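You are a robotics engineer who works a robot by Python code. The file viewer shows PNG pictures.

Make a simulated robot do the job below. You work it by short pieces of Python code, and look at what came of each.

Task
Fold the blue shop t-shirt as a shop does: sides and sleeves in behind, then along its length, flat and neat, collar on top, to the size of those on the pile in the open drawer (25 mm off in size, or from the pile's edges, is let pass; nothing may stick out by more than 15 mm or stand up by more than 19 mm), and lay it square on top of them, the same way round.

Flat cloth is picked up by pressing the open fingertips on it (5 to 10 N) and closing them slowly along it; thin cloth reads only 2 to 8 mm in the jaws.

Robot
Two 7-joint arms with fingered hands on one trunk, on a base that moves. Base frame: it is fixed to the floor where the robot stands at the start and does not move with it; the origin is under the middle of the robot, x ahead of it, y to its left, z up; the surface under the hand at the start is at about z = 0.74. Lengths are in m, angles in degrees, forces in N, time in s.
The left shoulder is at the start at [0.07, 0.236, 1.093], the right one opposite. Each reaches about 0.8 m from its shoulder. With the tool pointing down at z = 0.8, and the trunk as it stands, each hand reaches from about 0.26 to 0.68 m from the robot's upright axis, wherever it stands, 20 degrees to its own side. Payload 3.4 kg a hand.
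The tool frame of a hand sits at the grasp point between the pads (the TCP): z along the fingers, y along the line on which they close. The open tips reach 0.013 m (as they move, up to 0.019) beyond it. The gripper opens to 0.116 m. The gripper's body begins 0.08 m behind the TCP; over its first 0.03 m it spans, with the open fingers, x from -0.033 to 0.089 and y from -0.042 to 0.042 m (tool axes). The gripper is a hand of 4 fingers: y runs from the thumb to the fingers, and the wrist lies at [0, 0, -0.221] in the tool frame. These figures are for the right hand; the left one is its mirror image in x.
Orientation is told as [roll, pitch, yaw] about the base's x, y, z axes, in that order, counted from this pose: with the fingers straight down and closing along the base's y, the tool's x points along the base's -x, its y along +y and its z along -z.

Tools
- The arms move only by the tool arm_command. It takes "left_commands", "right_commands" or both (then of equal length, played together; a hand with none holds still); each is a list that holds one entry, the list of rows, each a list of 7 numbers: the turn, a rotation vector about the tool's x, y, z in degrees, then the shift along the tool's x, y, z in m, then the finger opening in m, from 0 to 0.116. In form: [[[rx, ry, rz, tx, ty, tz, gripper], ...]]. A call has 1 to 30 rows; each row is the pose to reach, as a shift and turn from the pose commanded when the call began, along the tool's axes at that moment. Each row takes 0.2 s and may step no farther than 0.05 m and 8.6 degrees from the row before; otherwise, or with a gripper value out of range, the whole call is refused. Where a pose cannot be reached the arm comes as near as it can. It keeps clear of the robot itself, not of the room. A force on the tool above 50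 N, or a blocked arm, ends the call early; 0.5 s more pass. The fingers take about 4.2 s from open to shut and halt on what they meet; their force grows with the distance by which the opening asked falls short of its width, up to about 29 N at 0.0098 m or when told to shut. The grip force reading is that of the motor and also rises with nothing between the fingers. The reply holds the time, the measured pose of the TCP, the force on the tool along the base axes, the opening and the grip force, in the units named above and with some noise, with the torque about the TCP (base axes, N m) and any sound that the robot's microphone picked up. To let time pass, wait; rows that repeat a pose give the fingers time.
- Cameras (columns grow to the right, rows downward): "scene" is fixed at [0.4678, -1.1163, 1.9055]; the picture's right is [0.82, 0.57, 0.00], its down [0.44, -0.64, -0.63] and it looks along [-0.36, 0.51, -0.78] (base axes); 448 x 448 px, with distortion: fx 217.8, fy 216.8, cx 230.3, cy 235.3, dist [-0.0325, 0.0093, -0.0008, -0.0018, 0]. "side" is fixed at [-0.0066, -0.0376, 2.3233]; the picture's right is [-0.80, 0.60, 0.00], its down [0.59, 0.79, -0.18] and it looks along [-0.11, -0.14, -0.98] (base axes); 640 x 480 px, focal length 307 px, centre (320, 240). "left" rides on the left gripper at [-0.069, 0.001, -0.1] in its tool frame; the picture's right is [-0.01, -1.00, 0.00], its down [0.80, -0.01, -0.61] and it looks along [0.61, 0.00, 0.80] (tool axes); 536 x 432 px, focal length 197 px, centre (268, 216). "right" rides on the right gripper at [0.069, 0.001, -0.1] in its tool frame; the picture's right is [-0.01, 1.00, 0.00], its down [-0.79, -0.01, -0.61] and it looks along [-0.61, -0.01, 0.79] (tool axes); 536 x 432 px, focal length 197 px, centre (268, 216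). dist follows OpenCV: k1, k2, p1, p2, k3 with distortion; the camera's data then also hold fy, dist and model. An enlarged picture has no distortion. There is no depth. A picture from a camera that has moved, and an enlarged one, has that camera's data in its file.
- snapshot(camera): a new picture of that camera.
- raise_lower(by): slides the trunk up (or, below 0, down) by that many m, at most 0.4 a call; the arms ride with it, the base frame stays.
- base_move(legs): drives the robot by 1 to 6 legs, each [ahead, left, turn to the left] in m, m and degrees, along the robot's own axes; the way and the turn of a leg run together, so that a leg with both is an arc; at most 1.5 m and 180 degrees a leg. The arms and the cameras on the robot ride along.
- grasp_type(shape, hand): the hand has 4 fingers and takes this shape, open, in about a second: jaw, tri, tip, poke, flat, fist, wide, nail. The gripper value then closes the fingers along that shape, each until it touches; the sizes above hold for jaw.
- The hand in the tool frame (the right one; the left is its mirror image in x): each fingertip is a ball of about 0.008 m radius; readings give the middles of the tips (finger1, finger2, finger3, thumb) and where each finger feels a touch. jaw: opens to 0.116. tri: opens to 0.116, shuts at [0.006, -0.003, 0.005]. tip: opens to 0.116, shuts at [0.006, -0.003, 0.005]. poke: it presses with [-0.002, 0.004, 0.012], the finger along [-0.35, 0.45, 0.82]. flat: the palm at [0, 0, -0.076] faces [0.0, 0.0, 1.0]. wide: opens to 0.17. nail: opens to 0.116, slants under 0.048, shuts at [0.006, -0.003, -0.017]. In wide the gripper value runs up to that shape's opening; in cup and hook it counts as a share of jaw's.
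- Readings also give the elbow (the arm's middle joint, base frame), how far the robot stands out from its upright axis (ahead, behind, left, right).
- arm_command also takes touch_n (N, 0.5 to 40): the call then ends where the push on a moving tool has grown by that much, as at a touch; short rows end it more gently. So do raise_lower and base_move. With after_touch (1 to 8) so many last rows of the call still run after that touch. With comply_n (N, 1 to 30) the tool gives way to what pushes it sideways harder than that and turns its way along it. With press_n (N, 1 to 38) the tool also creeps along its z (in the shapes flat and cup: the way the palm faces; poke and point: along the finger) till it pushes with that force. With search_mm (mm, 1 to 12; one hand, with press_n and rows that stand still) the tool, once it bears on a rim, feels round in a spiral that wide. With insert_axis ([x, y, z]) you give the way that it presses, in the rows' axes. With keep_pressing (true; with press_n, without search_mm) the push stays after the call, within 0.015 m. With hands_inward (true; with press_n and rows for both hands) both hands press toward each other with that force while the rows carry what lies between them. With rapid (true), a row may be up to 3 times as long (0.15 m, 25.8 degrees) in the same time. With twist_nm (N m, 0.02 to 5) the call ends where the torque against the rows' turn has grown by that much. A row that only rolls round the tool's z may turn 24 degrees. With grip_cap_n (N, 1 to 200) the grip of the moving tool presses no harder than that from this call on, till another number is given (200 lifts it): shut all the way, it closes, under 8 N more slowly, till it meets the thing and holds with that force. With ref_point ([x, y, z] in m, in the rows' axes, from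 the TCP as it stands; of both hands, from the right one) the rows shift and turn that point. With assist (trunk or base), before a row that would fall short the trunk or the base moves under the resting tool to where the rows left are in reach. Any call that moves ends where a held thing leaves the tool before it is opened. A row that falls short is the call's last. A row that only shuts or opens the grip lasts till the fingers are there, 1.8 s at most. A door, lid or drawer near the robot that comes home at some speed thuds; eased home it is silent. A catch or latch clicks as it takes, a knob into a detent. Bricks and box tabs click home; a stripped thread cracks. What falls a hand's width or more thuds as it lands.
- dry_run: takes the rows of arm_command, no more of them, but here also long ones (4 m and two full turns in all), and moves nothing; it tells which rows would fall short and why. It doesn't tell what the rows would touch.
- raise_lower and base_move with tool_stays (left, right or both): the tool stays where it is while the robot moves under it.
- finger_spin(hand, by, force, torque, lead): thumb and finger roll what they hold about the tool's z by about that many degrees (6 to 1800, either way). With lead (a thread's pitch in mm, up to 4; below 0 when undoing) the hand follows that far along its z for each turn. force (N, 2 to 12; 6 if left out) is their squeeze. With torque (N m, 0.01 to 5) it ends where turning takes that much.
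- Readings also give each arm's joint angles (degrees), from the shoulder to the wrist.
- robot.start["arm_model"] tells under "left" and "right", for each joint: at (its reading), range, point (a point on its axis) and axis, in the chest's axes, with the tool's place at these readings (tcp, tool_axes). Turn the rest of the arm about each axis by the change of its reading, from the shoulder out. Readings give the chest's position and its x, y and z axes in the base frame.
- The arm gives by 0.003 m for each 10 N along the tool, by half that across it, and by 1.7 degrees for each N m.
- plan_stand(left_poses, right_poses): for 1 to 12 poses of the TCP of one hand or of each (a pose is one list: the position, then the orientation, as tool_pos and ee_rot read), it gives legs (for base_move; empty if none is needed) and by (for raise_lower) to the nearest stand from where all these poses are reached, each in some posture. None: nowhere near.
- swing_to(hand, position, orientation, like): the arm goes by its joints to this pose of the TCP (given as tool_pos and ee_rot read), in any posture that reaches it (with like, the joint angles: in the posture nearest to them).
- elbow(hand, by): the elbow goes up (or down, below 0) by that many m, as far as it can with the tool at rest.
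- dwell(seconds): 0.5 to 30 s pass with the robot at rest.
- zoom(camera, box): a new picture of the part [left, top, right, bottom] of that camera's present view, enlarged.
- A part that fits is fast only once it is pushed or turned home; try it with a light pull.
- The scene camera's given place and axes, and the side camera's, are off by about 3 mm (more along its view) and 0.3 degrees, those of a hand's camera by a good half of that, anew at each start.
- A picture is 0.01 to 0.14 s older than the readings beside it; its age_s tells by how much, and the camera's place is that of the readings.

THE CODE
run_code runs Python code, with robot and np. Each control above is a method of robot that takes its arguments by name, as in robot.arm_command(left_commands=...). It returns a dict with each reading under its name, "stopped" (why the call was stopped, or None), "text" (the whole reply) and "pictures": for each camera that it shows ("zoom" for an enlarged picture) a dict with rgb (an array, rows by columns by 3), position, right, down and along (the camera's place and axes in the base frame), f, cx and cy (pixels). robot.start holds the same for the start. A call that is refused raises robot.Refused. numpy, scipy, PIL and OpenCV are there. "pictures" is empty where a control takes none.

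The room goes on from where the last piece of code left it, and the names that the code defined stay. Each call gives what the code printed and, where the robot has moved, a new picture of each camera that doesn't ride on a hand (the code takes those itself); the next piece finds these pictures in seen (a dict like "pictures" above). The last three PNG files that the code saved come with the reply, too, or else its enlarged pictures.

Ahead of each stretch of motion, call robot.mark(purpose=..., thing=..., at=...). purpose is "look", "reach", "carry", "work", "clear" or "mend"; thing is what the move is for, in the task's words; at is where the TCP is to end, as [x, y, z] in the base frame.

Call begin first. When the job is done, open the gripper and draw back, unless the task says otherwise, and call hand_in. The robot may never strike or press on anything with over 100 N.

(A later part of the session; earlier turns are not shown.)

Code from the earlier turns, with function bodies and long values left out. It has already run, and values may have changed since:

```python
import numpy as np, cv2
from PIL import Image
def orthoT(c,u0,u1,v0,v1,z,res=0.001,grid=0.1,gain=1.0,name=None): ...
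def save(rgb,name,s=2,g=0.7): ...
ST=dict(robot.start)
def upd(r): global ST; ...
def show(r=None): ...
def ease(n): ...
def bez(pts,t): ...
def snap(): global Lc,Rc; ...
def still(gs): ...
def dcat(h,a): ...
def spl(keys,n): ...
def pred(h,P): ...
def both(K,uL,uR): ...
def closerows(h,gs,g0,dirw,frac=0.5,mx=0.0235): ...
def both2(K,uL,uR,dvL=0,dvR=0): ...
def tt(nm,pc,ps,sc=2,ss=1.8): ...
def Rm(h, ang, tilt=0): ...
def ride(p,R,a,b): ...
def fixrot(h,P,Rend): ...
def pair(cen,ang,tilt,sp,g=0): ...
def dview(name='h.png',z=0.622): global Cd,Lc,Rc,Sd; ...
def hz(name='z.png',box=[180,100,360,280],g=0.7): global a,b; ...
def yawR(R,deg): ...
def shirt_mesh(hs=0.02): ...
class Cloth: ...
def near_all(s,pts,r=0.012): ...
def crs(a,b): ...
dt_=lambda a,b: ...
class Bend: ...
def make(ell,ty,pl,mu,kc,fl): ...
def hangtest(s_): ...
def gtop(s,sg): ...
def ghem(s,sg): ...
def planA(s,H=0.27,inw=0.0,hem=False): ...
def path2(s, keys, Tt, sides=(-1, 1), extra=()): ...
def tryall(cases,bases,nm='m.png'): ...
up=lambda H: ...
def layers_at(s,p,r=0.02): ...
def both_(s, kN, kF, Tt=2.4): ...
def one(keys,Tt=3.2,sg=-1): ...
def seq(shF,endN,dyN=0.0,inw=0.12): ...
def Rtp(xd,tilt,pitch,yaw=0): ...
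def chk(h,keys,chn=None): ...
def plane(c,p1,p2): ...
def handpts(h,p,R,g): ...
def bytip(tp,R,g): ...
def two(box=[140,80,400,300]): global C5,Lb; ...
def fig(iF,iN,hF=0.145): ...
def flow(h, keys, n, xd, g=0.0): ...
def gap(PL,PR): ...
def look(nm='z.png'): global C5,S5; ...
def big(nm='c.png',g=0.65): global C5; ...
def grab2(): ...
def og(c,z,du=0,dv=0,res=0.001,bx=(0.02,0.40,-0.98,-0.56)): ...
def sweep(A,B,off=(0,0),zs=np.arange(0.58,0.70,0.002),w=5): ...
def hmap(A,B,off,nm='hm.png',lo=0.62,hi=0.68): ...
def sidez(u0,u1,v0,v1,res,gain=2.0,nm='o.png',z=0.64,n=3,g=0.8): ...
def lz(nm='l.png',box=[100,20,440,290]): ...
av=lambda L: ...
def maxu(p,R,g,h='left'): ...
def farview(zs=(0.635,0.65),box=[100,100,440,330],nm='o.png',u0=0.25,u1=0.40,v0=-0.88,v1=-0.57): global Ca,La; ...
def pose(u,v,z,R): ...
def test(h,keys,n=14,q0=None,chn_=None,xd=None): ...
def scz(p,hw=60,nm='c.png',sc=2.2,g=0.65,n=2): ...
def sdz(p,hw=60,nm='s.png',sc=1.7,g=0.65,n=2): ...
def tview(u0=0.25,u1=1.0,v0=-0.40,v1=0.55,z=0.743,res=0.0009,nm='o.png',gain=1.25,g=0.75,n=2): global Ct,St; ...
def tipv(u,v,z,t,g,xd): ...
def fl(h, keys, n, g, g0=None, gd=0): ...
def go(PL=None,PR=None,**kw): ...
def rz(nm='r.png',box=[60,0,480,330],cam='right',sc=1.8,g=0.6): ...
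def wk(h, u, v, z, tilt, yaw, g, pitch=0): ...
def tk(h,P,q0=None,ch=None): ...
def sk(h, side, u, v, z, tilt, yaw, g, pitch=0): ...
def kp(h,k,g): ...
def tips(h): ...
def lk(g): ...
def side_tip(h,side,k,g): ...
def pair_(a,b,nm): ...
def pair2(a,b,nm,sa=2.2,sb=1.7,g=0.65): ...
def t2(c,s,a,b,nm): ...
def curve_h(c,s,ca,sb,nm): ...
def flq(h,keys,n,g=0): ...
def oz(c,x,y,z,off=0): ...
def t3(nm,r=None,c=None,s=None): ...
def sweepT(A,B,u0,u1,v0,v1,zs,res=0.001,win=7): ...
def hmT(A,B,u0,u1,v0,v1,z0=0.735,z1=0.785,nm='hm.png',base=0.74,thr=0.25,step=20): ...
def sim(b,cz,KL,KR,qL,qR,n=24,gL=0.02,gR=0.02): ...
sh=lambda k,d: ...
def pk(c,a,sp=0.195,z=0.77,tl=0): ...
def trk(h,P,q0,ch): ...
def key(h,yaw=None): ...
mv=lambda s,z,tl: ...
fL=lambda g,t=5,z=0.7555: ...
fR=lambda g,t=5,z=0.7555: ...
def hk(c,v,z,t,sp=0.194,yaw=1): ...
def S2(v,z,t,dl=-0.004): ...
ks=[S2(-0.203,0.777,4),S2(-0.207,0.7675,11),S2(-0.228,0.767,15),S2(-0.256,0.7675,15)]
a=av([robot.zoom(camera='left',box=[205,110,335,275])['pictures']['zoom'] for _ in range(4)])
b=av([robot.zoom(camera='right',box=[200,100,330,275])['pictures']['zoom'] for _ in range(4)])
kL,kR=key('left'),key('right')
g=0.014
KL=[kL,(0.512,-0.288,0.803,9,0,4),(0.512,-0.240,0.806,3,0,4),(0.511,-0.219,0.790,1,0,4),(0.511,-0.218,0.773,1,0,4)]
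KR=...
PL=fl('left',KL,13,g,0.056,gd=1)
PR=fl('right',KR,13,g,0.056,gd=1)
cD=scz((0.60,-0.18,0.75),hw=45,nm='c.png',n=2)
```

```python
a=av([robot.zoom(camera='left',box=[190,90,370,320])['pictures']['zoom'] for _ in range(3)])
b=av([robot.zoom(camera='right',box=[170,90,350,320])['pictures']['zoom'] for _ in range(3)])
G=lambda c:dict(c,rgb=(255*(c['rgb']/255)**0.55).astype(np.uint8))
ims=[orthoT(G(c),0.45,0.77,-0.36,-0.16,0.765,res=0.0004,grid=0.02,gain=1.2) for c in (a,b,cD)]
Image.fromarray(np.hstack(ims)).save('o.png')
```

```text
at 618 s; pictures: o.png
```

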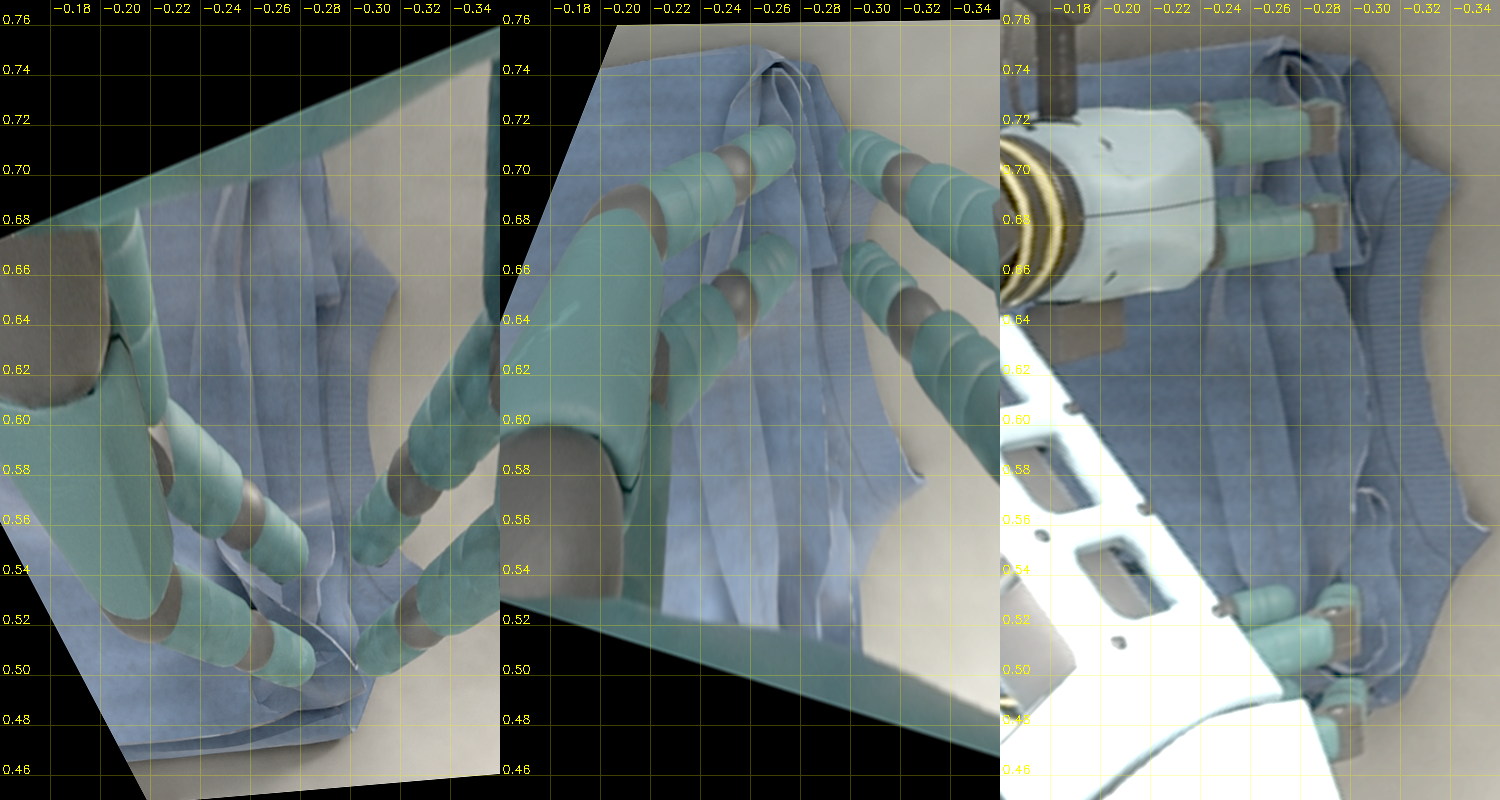

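```python
kL,kR=key('left'),key('right')
g=0.0135
KL=[kL,(0.516,-0.266,0.802,5,0,4),(0.522,-0.226,0.794,1.5,0,4),(0.524,-0.218,0.773,1,0,4)]
KR=[kR,(0.702,-0.260,0.802,-5,0,182),(0.700,-0.222,0.794,-1.5,0,183),(0.700,-0.215,0.773,-1,0,183)]
PL=fl('left',KL,8,g); PR=fl('right',KR,8,g)
robot.mark(purpose='work',thing='blue shop t-shirt',at=[float(x) for x in PL[-1][0]])
r=go(PL,PR)
if r['stopped'] is None:
    r=upd(robot.arm_command(left_commands=still([g]*7),right_commands=still([g]*7),press_n=4)); show()
snap(); hz('z.png',box=[130,90,410,320],g=0.6)
```

```text
t 620.5 stopped None base [ 0.115 -0.133  1.6  ] chest z 1.1225 out [0.68, 0.26, 0.29, 0.33]
left T [ 0.5233 -0.2181  0.7727] rot [1.2, 0.1, 162.7] F [-0.2  0.  -0.1] w 0.0129 gf 0.1 elb [0.448 0.07  1.086] q [  84.   -3. -107.   79.   87.  -72.   -4.]
right T [ 0.7001 -0.2141  0.7734] rot [1.1, -0.2, 161.5] F [ 0.3 -0.8  0.7] w 0.0135 gf 0.1 elb [ 0.459 -0.39   1.055] q [  76.   12.  -89.   52. -101.   81.  -50.]
t 622.5 stopped None base [ 0.115 -0.133  1.6  ] chest z 1.1225 out [0.68, 0.26, 0.29, 0.33]
left T [ 0.5235 -0.2178  0.7669] rot [1.2, 0.2, 162.7] F [0.4 0.1 1.8] w 0.0139 gf 0.0 elb [0.448 0.068 1.083] q [  83.   -4. -107.   78.   86.  -71.   -4.]
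right T [ 0.6997 -0.2145  0.7664] rot [1.1, -0.2, 161.6] F [0.7 0.3 1. ] w 0.0135 gf 0.0 elb [ 0.459 -0.389  1.052] q [  75.   12.  -89.   52. -101.   80.  -50.]
at 623 s; pictures: scene, side, z.png
```

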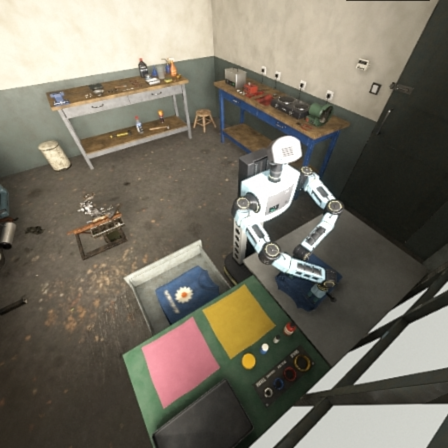

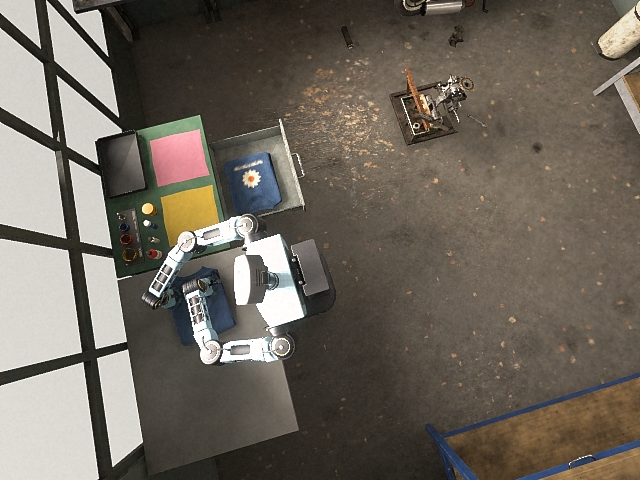

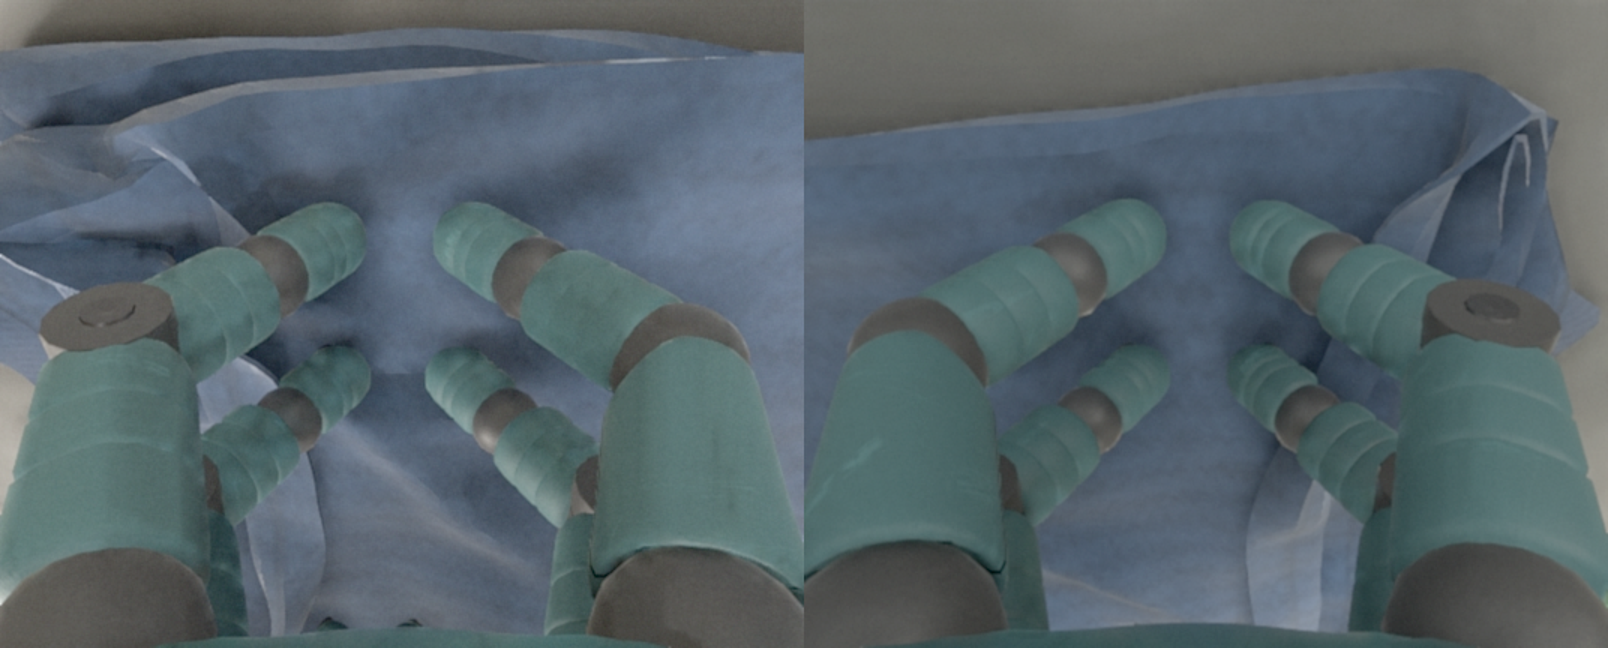

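```python
kL,kR=key('left'),key('right')
g0=0.0135; gs=np.linspace(g0,0.080,14)[1:]
gs=list(gs)+[gs[-1]]
prev=[g0]+gs[:-1]
def sh(k,d,h):
    a=np.radians(k[5] if h=='left' else k[5]-180)
    return (k[0]+np.sin(a)*d,k[1]-np.cos(a)*d,k[2]-0.001,*k[3:])
PL=[kp('left',sh(kL,((g+p)/2-g0)/2,'left'),g) for g,p in zip(gs,prev)]
PR=[kp('right',sh(kR,((g+p)/2-g0)/2,'right'),g) for g,p in zip(gs,prev)]
robot.mark(purpose='work',thing='blue shop t-shirt',at=[float(x) for x in PL[-1][0]])
r=go(PL,PR,press_n=4)
snap(); hz('z.png',box=[130,90,410,320],g=0.6)
cD=scz((0.60,-0.18,0.75),hw=45,nm='c.png',n=2)
```

```text
t 626.3 stopped None base [ 0.115 -0.133  1.6  ] chest z 1.1224 out [0.68, 0.26, 0.3, 0.36]
left T [ 0.5256 -0.2509  0.7641] rot [0.8, 0.1, 162.8] F [0.3 1.8 3.4] w 0.0413 gf 4.0 elb [0.439 0.033 1.074] q [  81.  -11. -106.   68.   87.  -73.   -7.]
right T [ 0.7014 -0.2472  0.7626] rot [0.9, -0.2, 161.6] F [-0.1 -0.3  3.2] w 0.0439 gf 3.5 elb [ 0.455 -0.413  1.051] q [  74.   17.  -89.   55. -101.   79.  -52.]
at 627 s; pictures: scene, side, z.png, c.png
```

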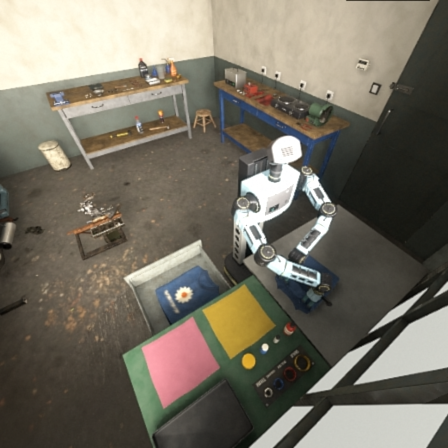

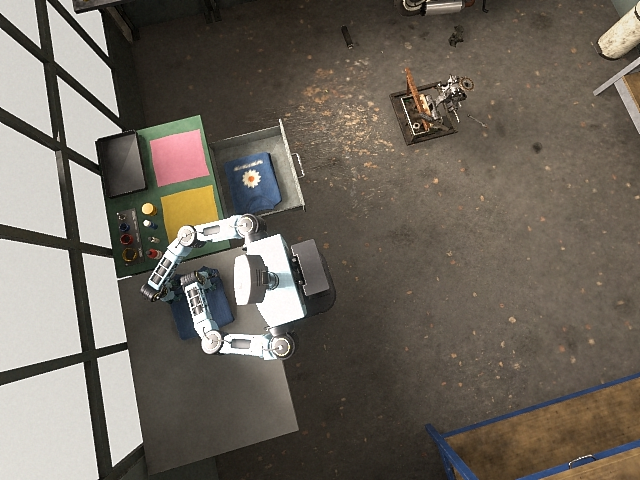

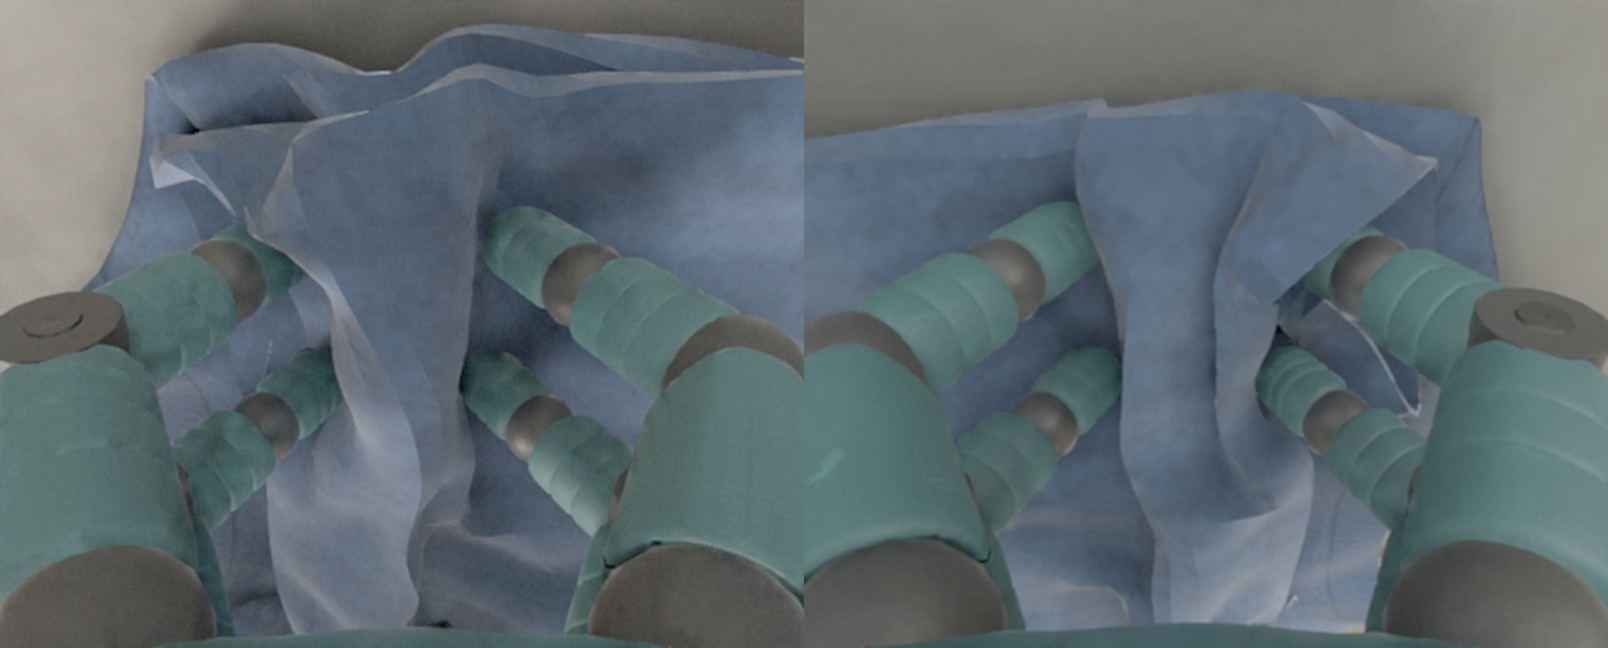

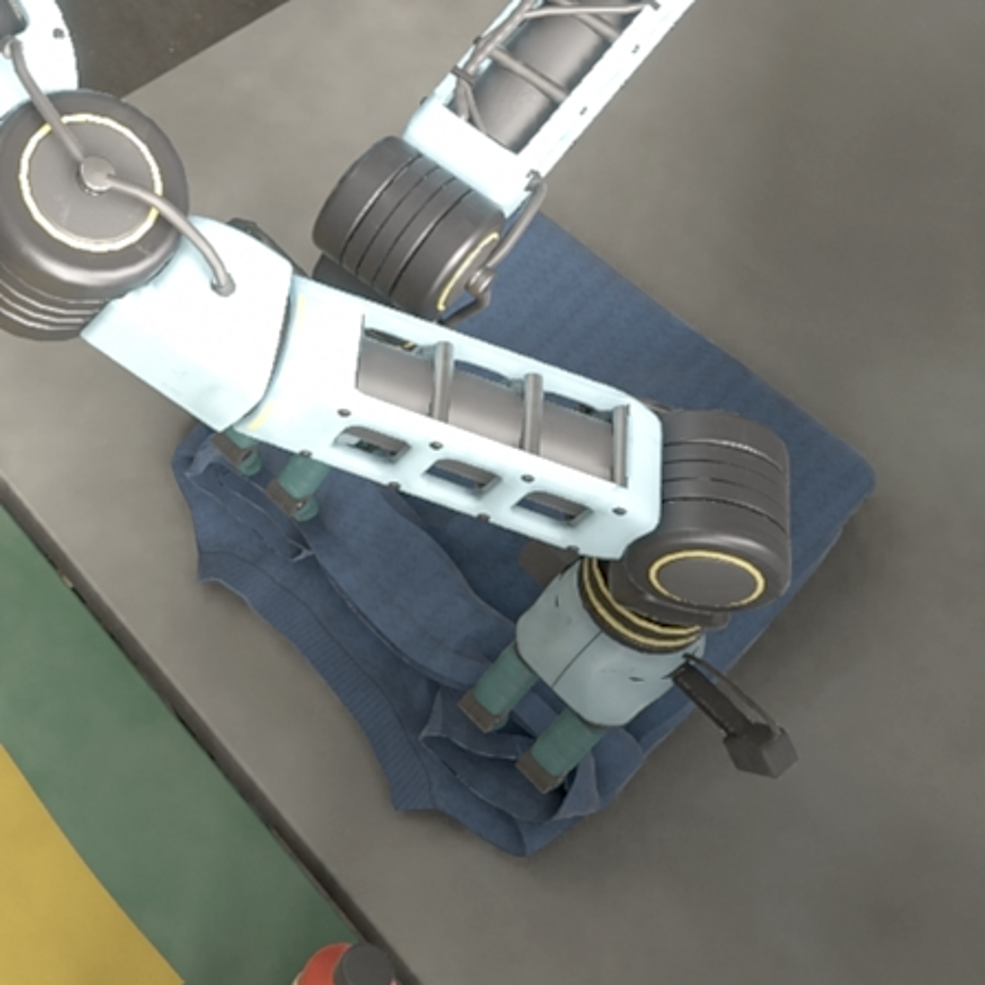

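```python
print(r['text'])
a=av([robot.zoom(camera='left',box=[170,90,340,290])['pictures']['zoom'] for _ in range(4)]); save(a['rgb'].astype(np.uint8),'a.png',2.0,0.55)
b=av([robot.zoom(camera='right',box=[200,100,370,290])['pictures']['zoom'] for _ in range(4)]); save(b['rgb'].astype(np.uint8),'b.png',2.0,0.55)
tview(0.40,0.80,-0.39,0.10,z=0.75,res=0.0006)
```

```text
time: 626.3
left_tool_pos: [0.3985, -0.4247, 0.7641]
left_ee_rot: [0.8, 0.1, 162.8]
left_force: [0.9, 1.6, 3.4]
left_moment: [0.06, 0.1, 0.03]
left_grip_width: 0.0413
left_grasp_force: 4.0
left_shape: jaw
left_fingertips: [[-0.0189, 0.0252, 0.0042], [0.0195, 0.0216, 0.0025], [0.0194, -0.0248, 0.0022], [-0.0185, -0.0306, 0.0039]]
left_joint angles: [81.1, -11.2, -106.0, 68.1, 86.9, -72.7, -6.9]
left_elbow: [0.421, -0.129, 1.074]
right_tool_pos: [0.5637, -0.4851, 0.7626]
right_ee_rot: [0.9, -0.2, 161.6]
right_force: [-0.2, -0.2, 3.2]
right_moment: [0.22, -0.07, 0.0]
right_grip_width: 0.0439
right_grasp_force: 3.5
right_shape: jaw
right_fingertips: [[0.019, 0.0244, 0.0036], [-0.019, 0.0221, 0.0031], [-0.0191, -0.029, 0.0039], [0.0197, -0.0321, 0.0034]]
right_joint angles: [74.4, 17.3, -88.8, 54.8, -101.1, 79.3, -52.5]
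right_elbow: [0.274, -0.55, 1.051]
left joints allow a turn about the tool's z of: [160.0, -180.0]
right joints allow a turn about the tool's z of: [230.0, -120.0]
trunk travel left (down, up): [-0.629, 0.311]
robot x, y, heading: [0.0584, -0.1655, -19.7]
stands out: [0.68, 0.26, 0.3, 0.36]
chest position: [0.0617, -0.1686, 1.1224]
chest axes: [[0.9431, -0.3325, -0.0027], [0.3326, 0.9431, 0.0005], [0.0024, -0.0013, 1.0]]
at 627 s; pictures: a.png, b.png, o.png
```

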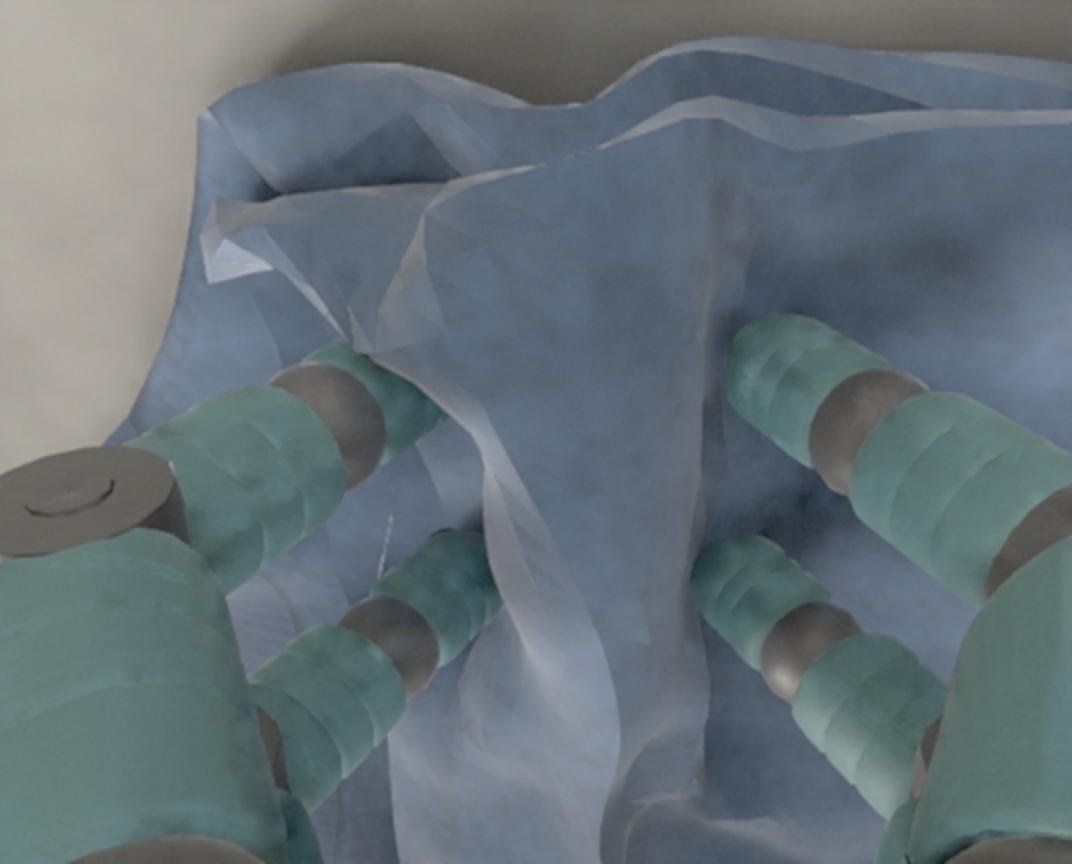

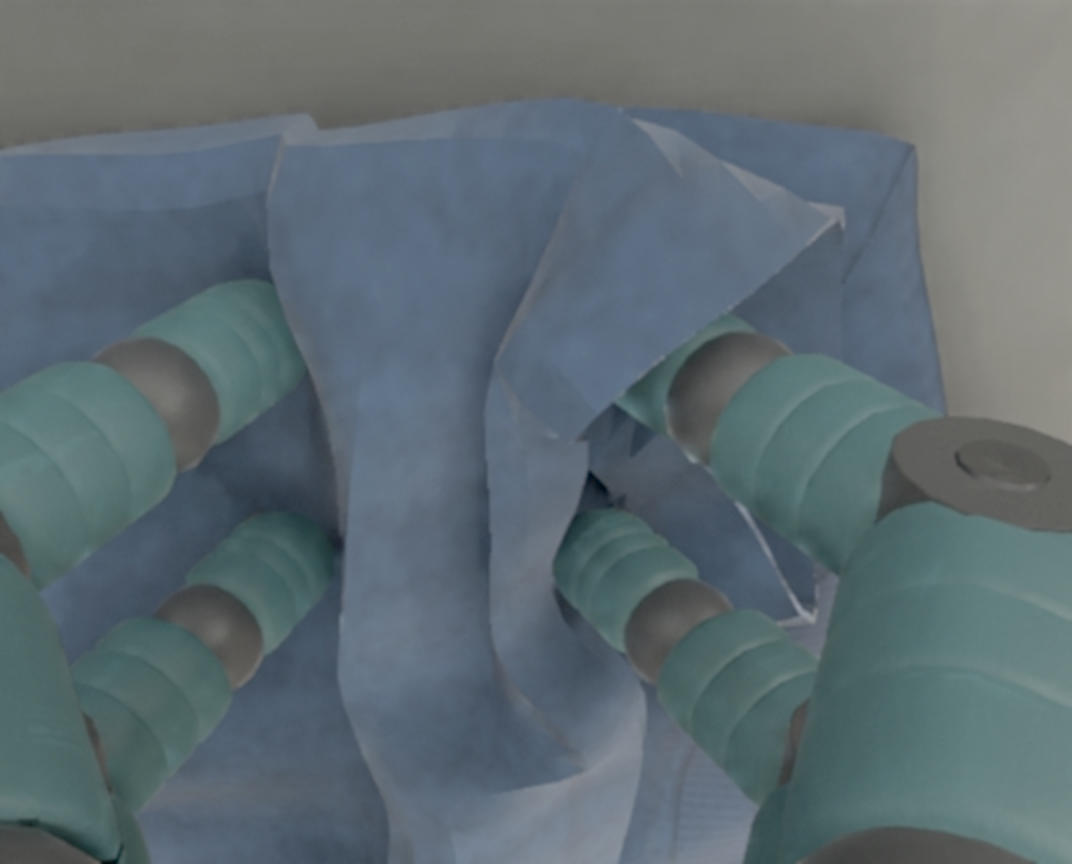

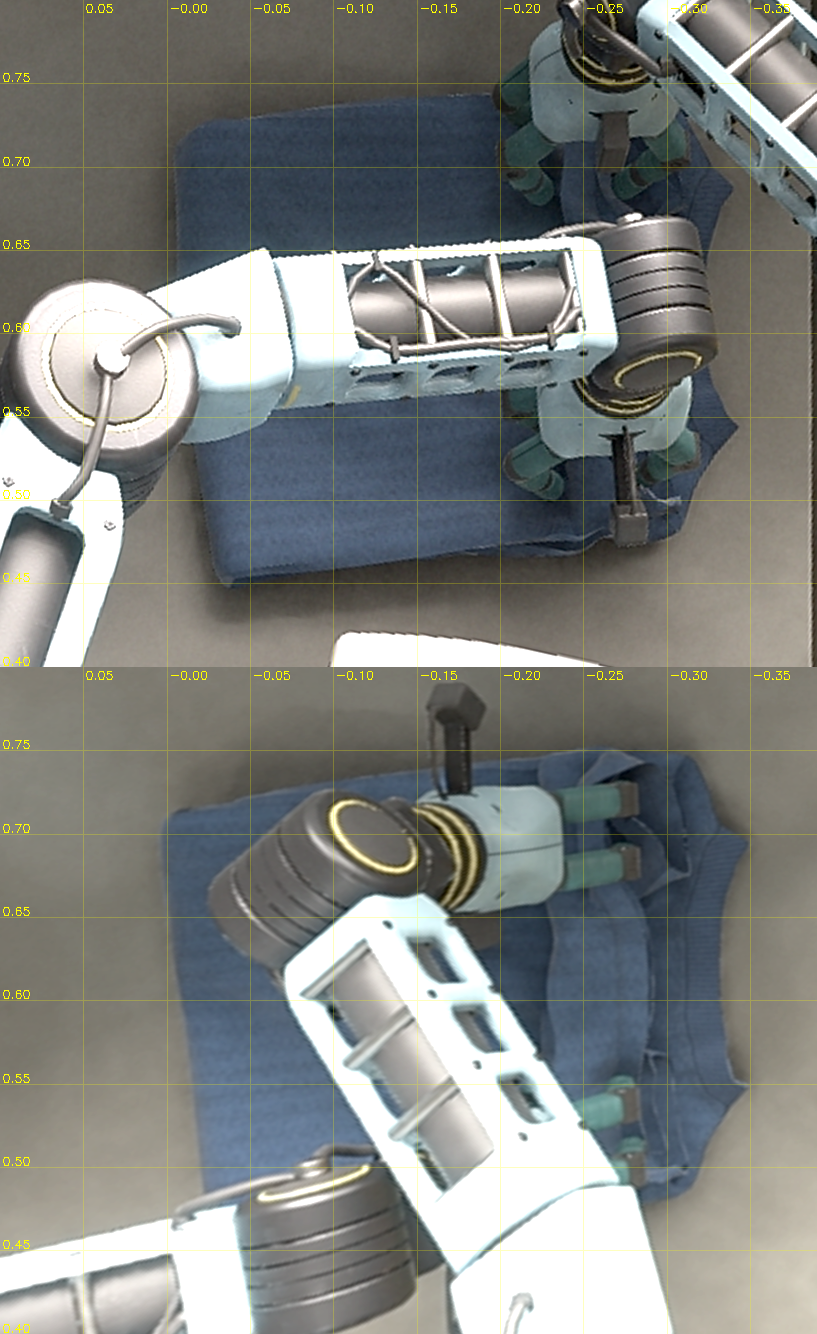

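```python
kL,kR=key('left'),key('right')
n=8
PL=[kp('left',(kL[0],kL[1]-0.0002*i,kL[2]+0.0004*i-0.0007,*kL[3:]),0.08) for i in range(1,n+1)]
PR=[kp('right',(kR[0],kR[1]-0.0002*i,kR[2]+0.0004*i-0.0007,*kR[3:]),0.08) for i in range(1,n+1)]
robot.mark(purpose='mend',thing='blue shop t-shirt',at=[float(x) for x in PL[-1][0]])
r=go(PL,PR)
snap(); hz('z.png',box=[130,90,410,320],g=0.6)
tview(0.40,0.80,-0.39,0.10,z=0.75,res=0.0006)
```

```text
t 629.3 stopped None base [ 0.115 -0.133  1.6  ] chest z 1.1224 out [0.68, 0.26, 0.3, 0.36]
left T [ 0.5255 -0.2522  0.7661] rot [1.0, 0.0, 162.8] F [0.6 1.3 2.5] w 0.0323 gf 0.7 elb [0.439 0.033 1.075] q [  81.  -11. -106.   68.   87.  -73.   -7.]
right T [ 0.7015 -0.2489  0.7643] rot [1.1, -0.2, 161.5] F [ 0.1 -0.5  1.9] w 0.0356 gf 0.8 elb [ 0.455 -0.415  1.051] q [  75.   18.  -89.   55. -101.   80.  -52.]
at 629 s; pictures: scene, side, z.png, o.png
```

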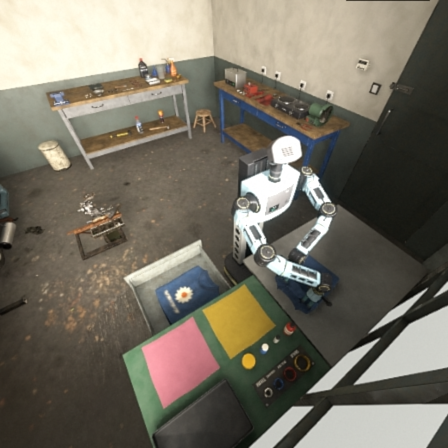

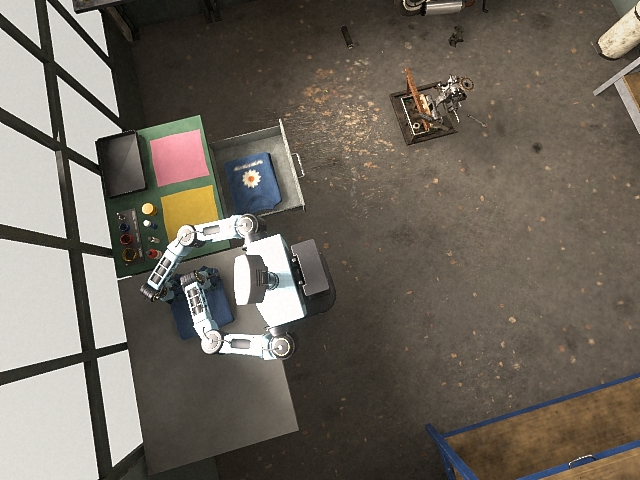

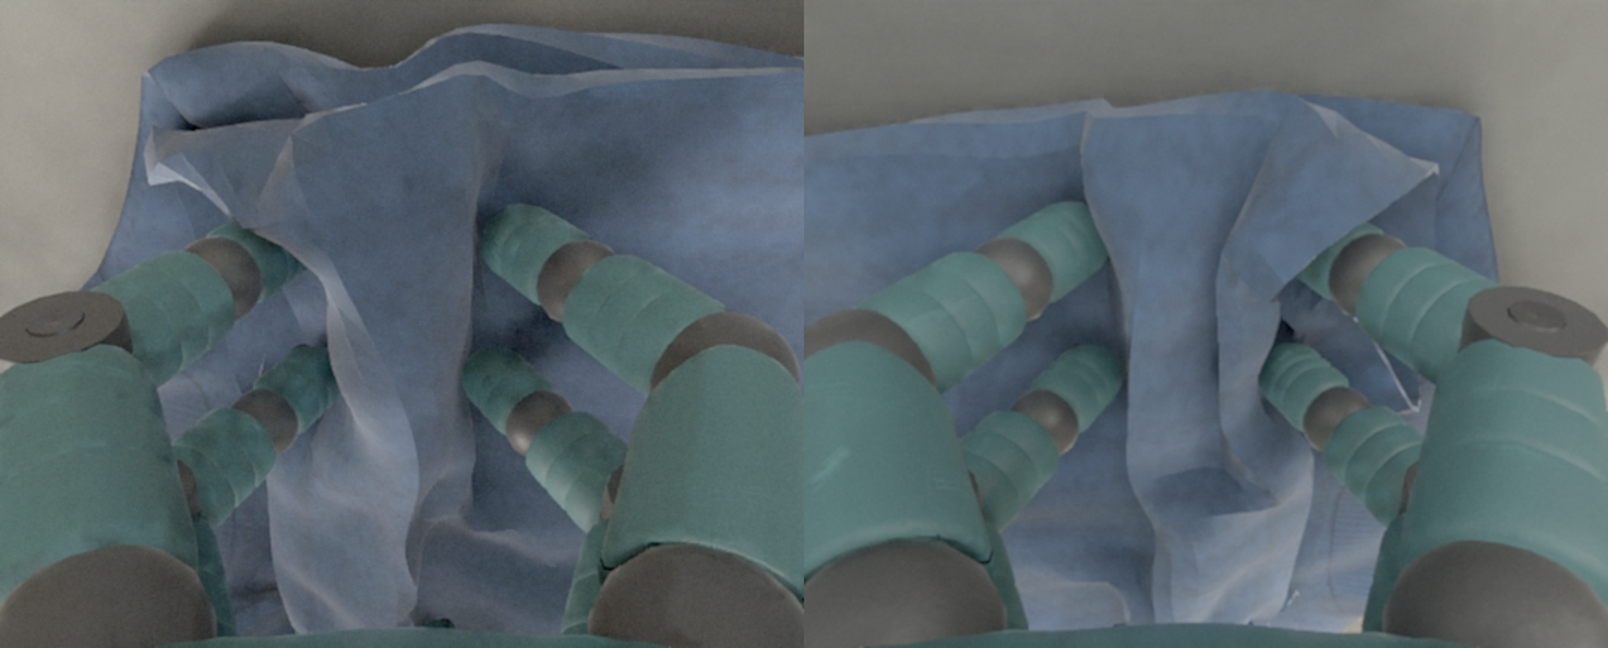

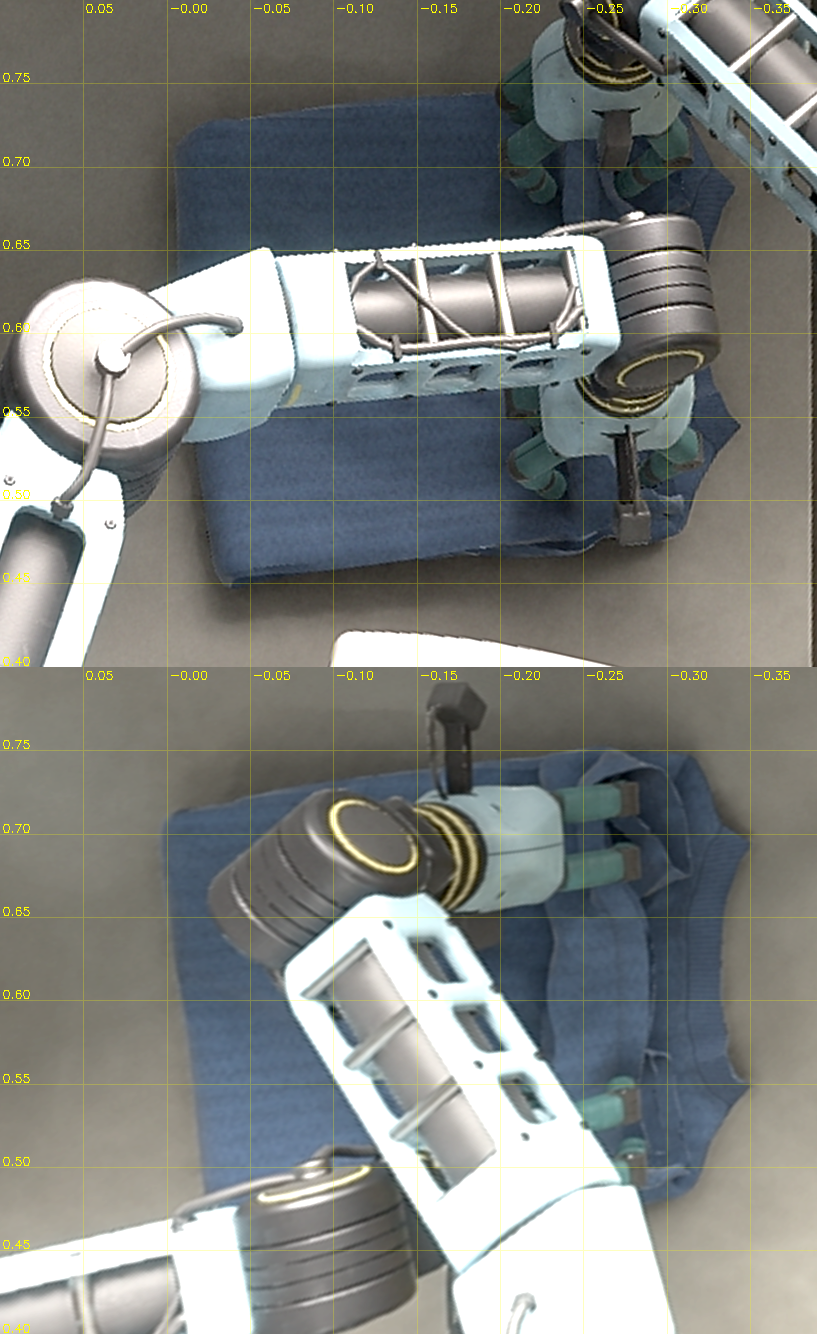

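```python
kL,kR=key('left'),key('right')
gs=[0.040,0.045,0.050,0.055,0.060,0.065,0.068,0.068]
PL=[kp('left',(kL[0],kL[1],kL[2]+0.0003,*kL[3:]),g) for i,g in enumerate(gs)]
PR=[kp('right',(kR[0],kR[1],kR[2]+0.0003,*kR[3:]),g) for i,g in enumerate(gs)]
r=go(PL,PR)
print(ST['left_fingertips'],ST['right_fingertips'])
snap(); hz('z.png',box=[130,90,410,320],g=0.6)
tview(0.40,0.80,-0.39,0.10,z=0.75,res=0.0006)
```

```text
t 633.1 stopped None base [ 0.115 -0.133  1.6  ] chest z 1.1224 out [0.68, 0.26, 0.3, 0.36]
left T [ 0.5255 -0.2525  0.7661] rot [1.0, 0.1, 162.7] F [0.2 0.7 1.4] w 0.0653 gf 6.8 elb [0.439 0.033 1.075] q [  81.  -11. -106.   68.   87.  -73.   -7.]
right T [ 0.7013 -0.2496  0.7647] rot [1.0, -0.2, 161.6] F [ 0.6 -1.6  1.6] w 0.0667 gf 0.1 elb [ 0.455 -0.416  1.052] q [  75.   18.  -89.   56. -101.   80.  -52.]
[[-0.019, 0.038, 0.0058], [0.019, 0.0374, 0.0047], [0.0187, -0.0406, 0.0051], [-0.0192, -0.0407, 0.0052]] [[0.0189, 0.0427, 0.0052], [-0.0189, 0.0421, 0.0047], [-0.0179, -0.0435, 0.0051], [0.0192, -0.041, 0.0044]]
at 634 s; pictures: scene, side, z.png, o.png
```

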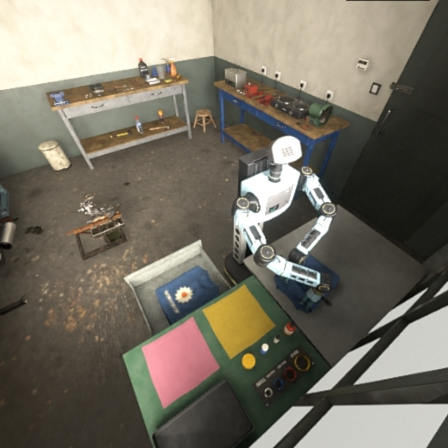

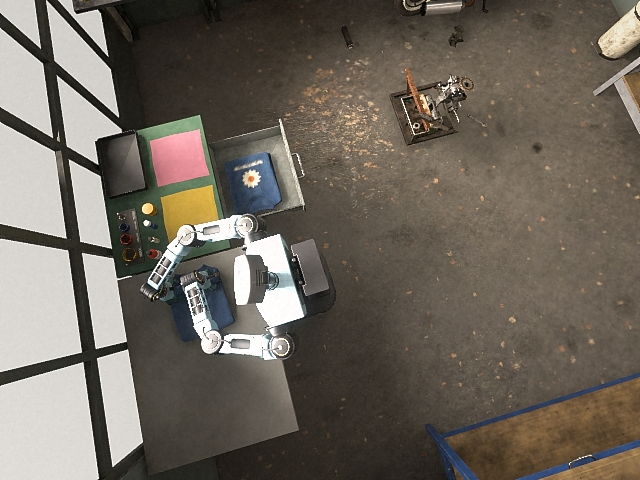

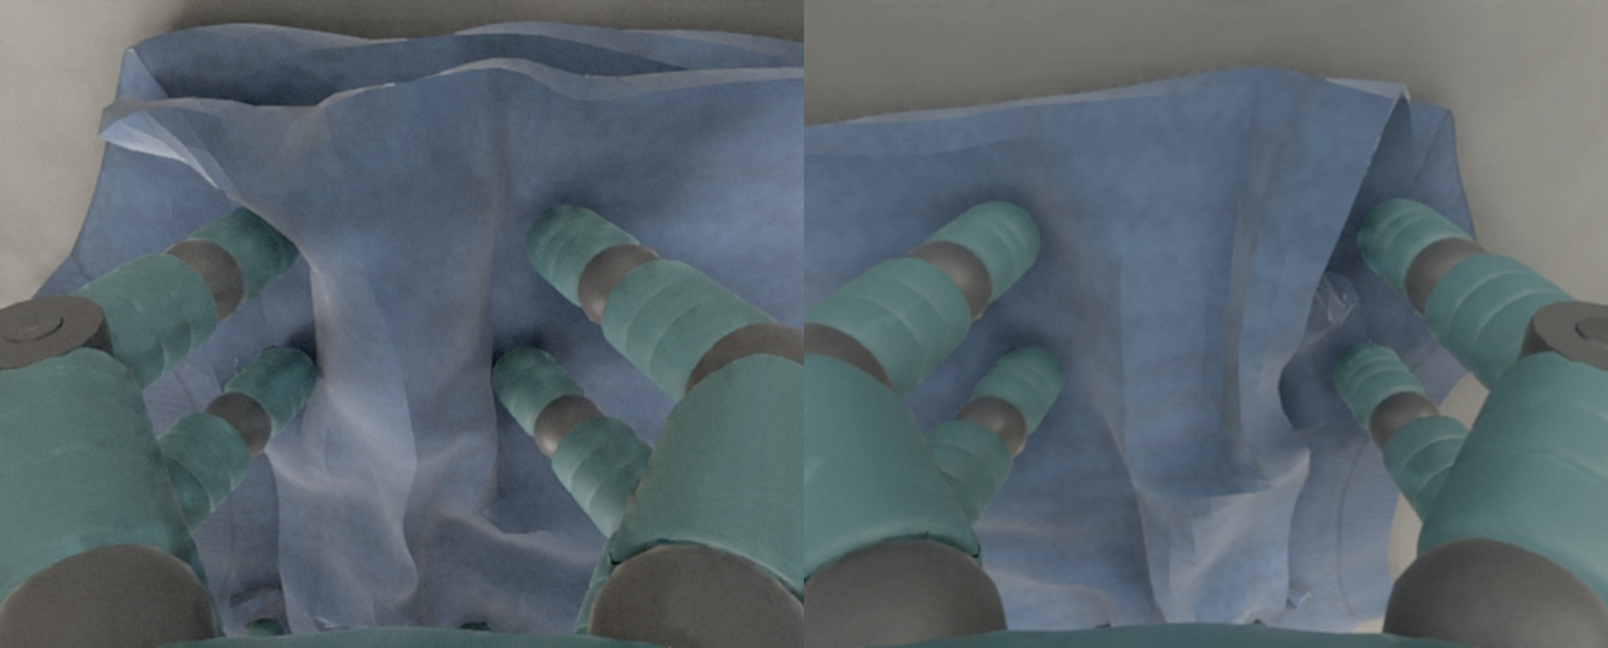

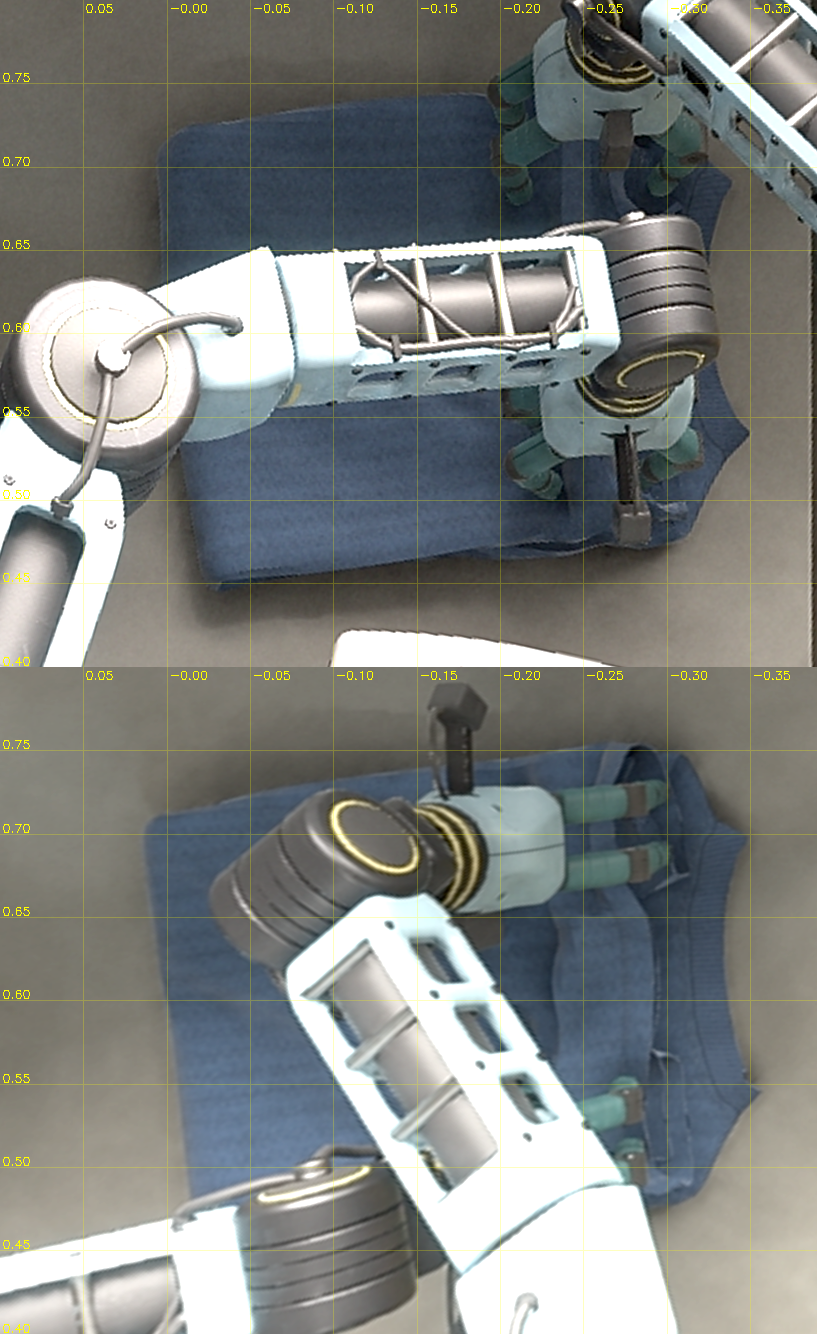

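```python
kL,kR=key('left'),key('right')
g=0.068
KL=[kL,(0.524,-0.254,0.80,1,0,4),(0.512,-0.21,0.835,1,0,4),(0.503,-0.165,0.835,0,0,4)]
KR=[kR,(0.701,-0.251,0.80,-1,0,183),(0.70,-0.20,0.835,-1,0,184),(0.698,-0.151,0.835,0,0,184)]
PL=fl('left',KL,10,g); PR=fl('right',KR,10,g)
robot.mark(purpose='reach',thing='blue shop t-shirt',at=[float(x) for x in PL[-1][0]])
r=go(PL,PR)
snap(); save(np.hstack([Lc['rgb'],Rc['rgb']]),'h.png',1.5,0.6)
cD=scz((0.60,-0.22,0.75),hw=42,nm='c.png',n=4,g=0.55)
sD=sdz((0.60,-0.24,0.76),hw=46,nm='s.png',n=4,sc=2.0,g=0.55)
```

```text
t 636.6 stopped None base [ 0.115 -0.133  1.6  ] chest z 1.1255 out [0.68, 0.26, 0.31, 0.3]
left T [ 0.5035 -0.1651  0.8351] rot [0.2, 0.0, 162.7] F [ 0.3  0.2 -0.5] w 0.0677 gf 0.0 elb [0.451 0.131 1.119] q [  90.   10. -102.   97.   88.  -78.    0.]
right T [ 0.698  -0.1503  0.8347] rot [0.1, 0.2, 162.6] F [ 0.  -1.4  0.7] w 0.0667 gf 0.0 elb [ 0.465 -0.349  1.084] q [ 81.   4. -87.  48. -99.  86. -48.]
at 637 s; pictures: scene, side, h.png, c.png, s.png
```

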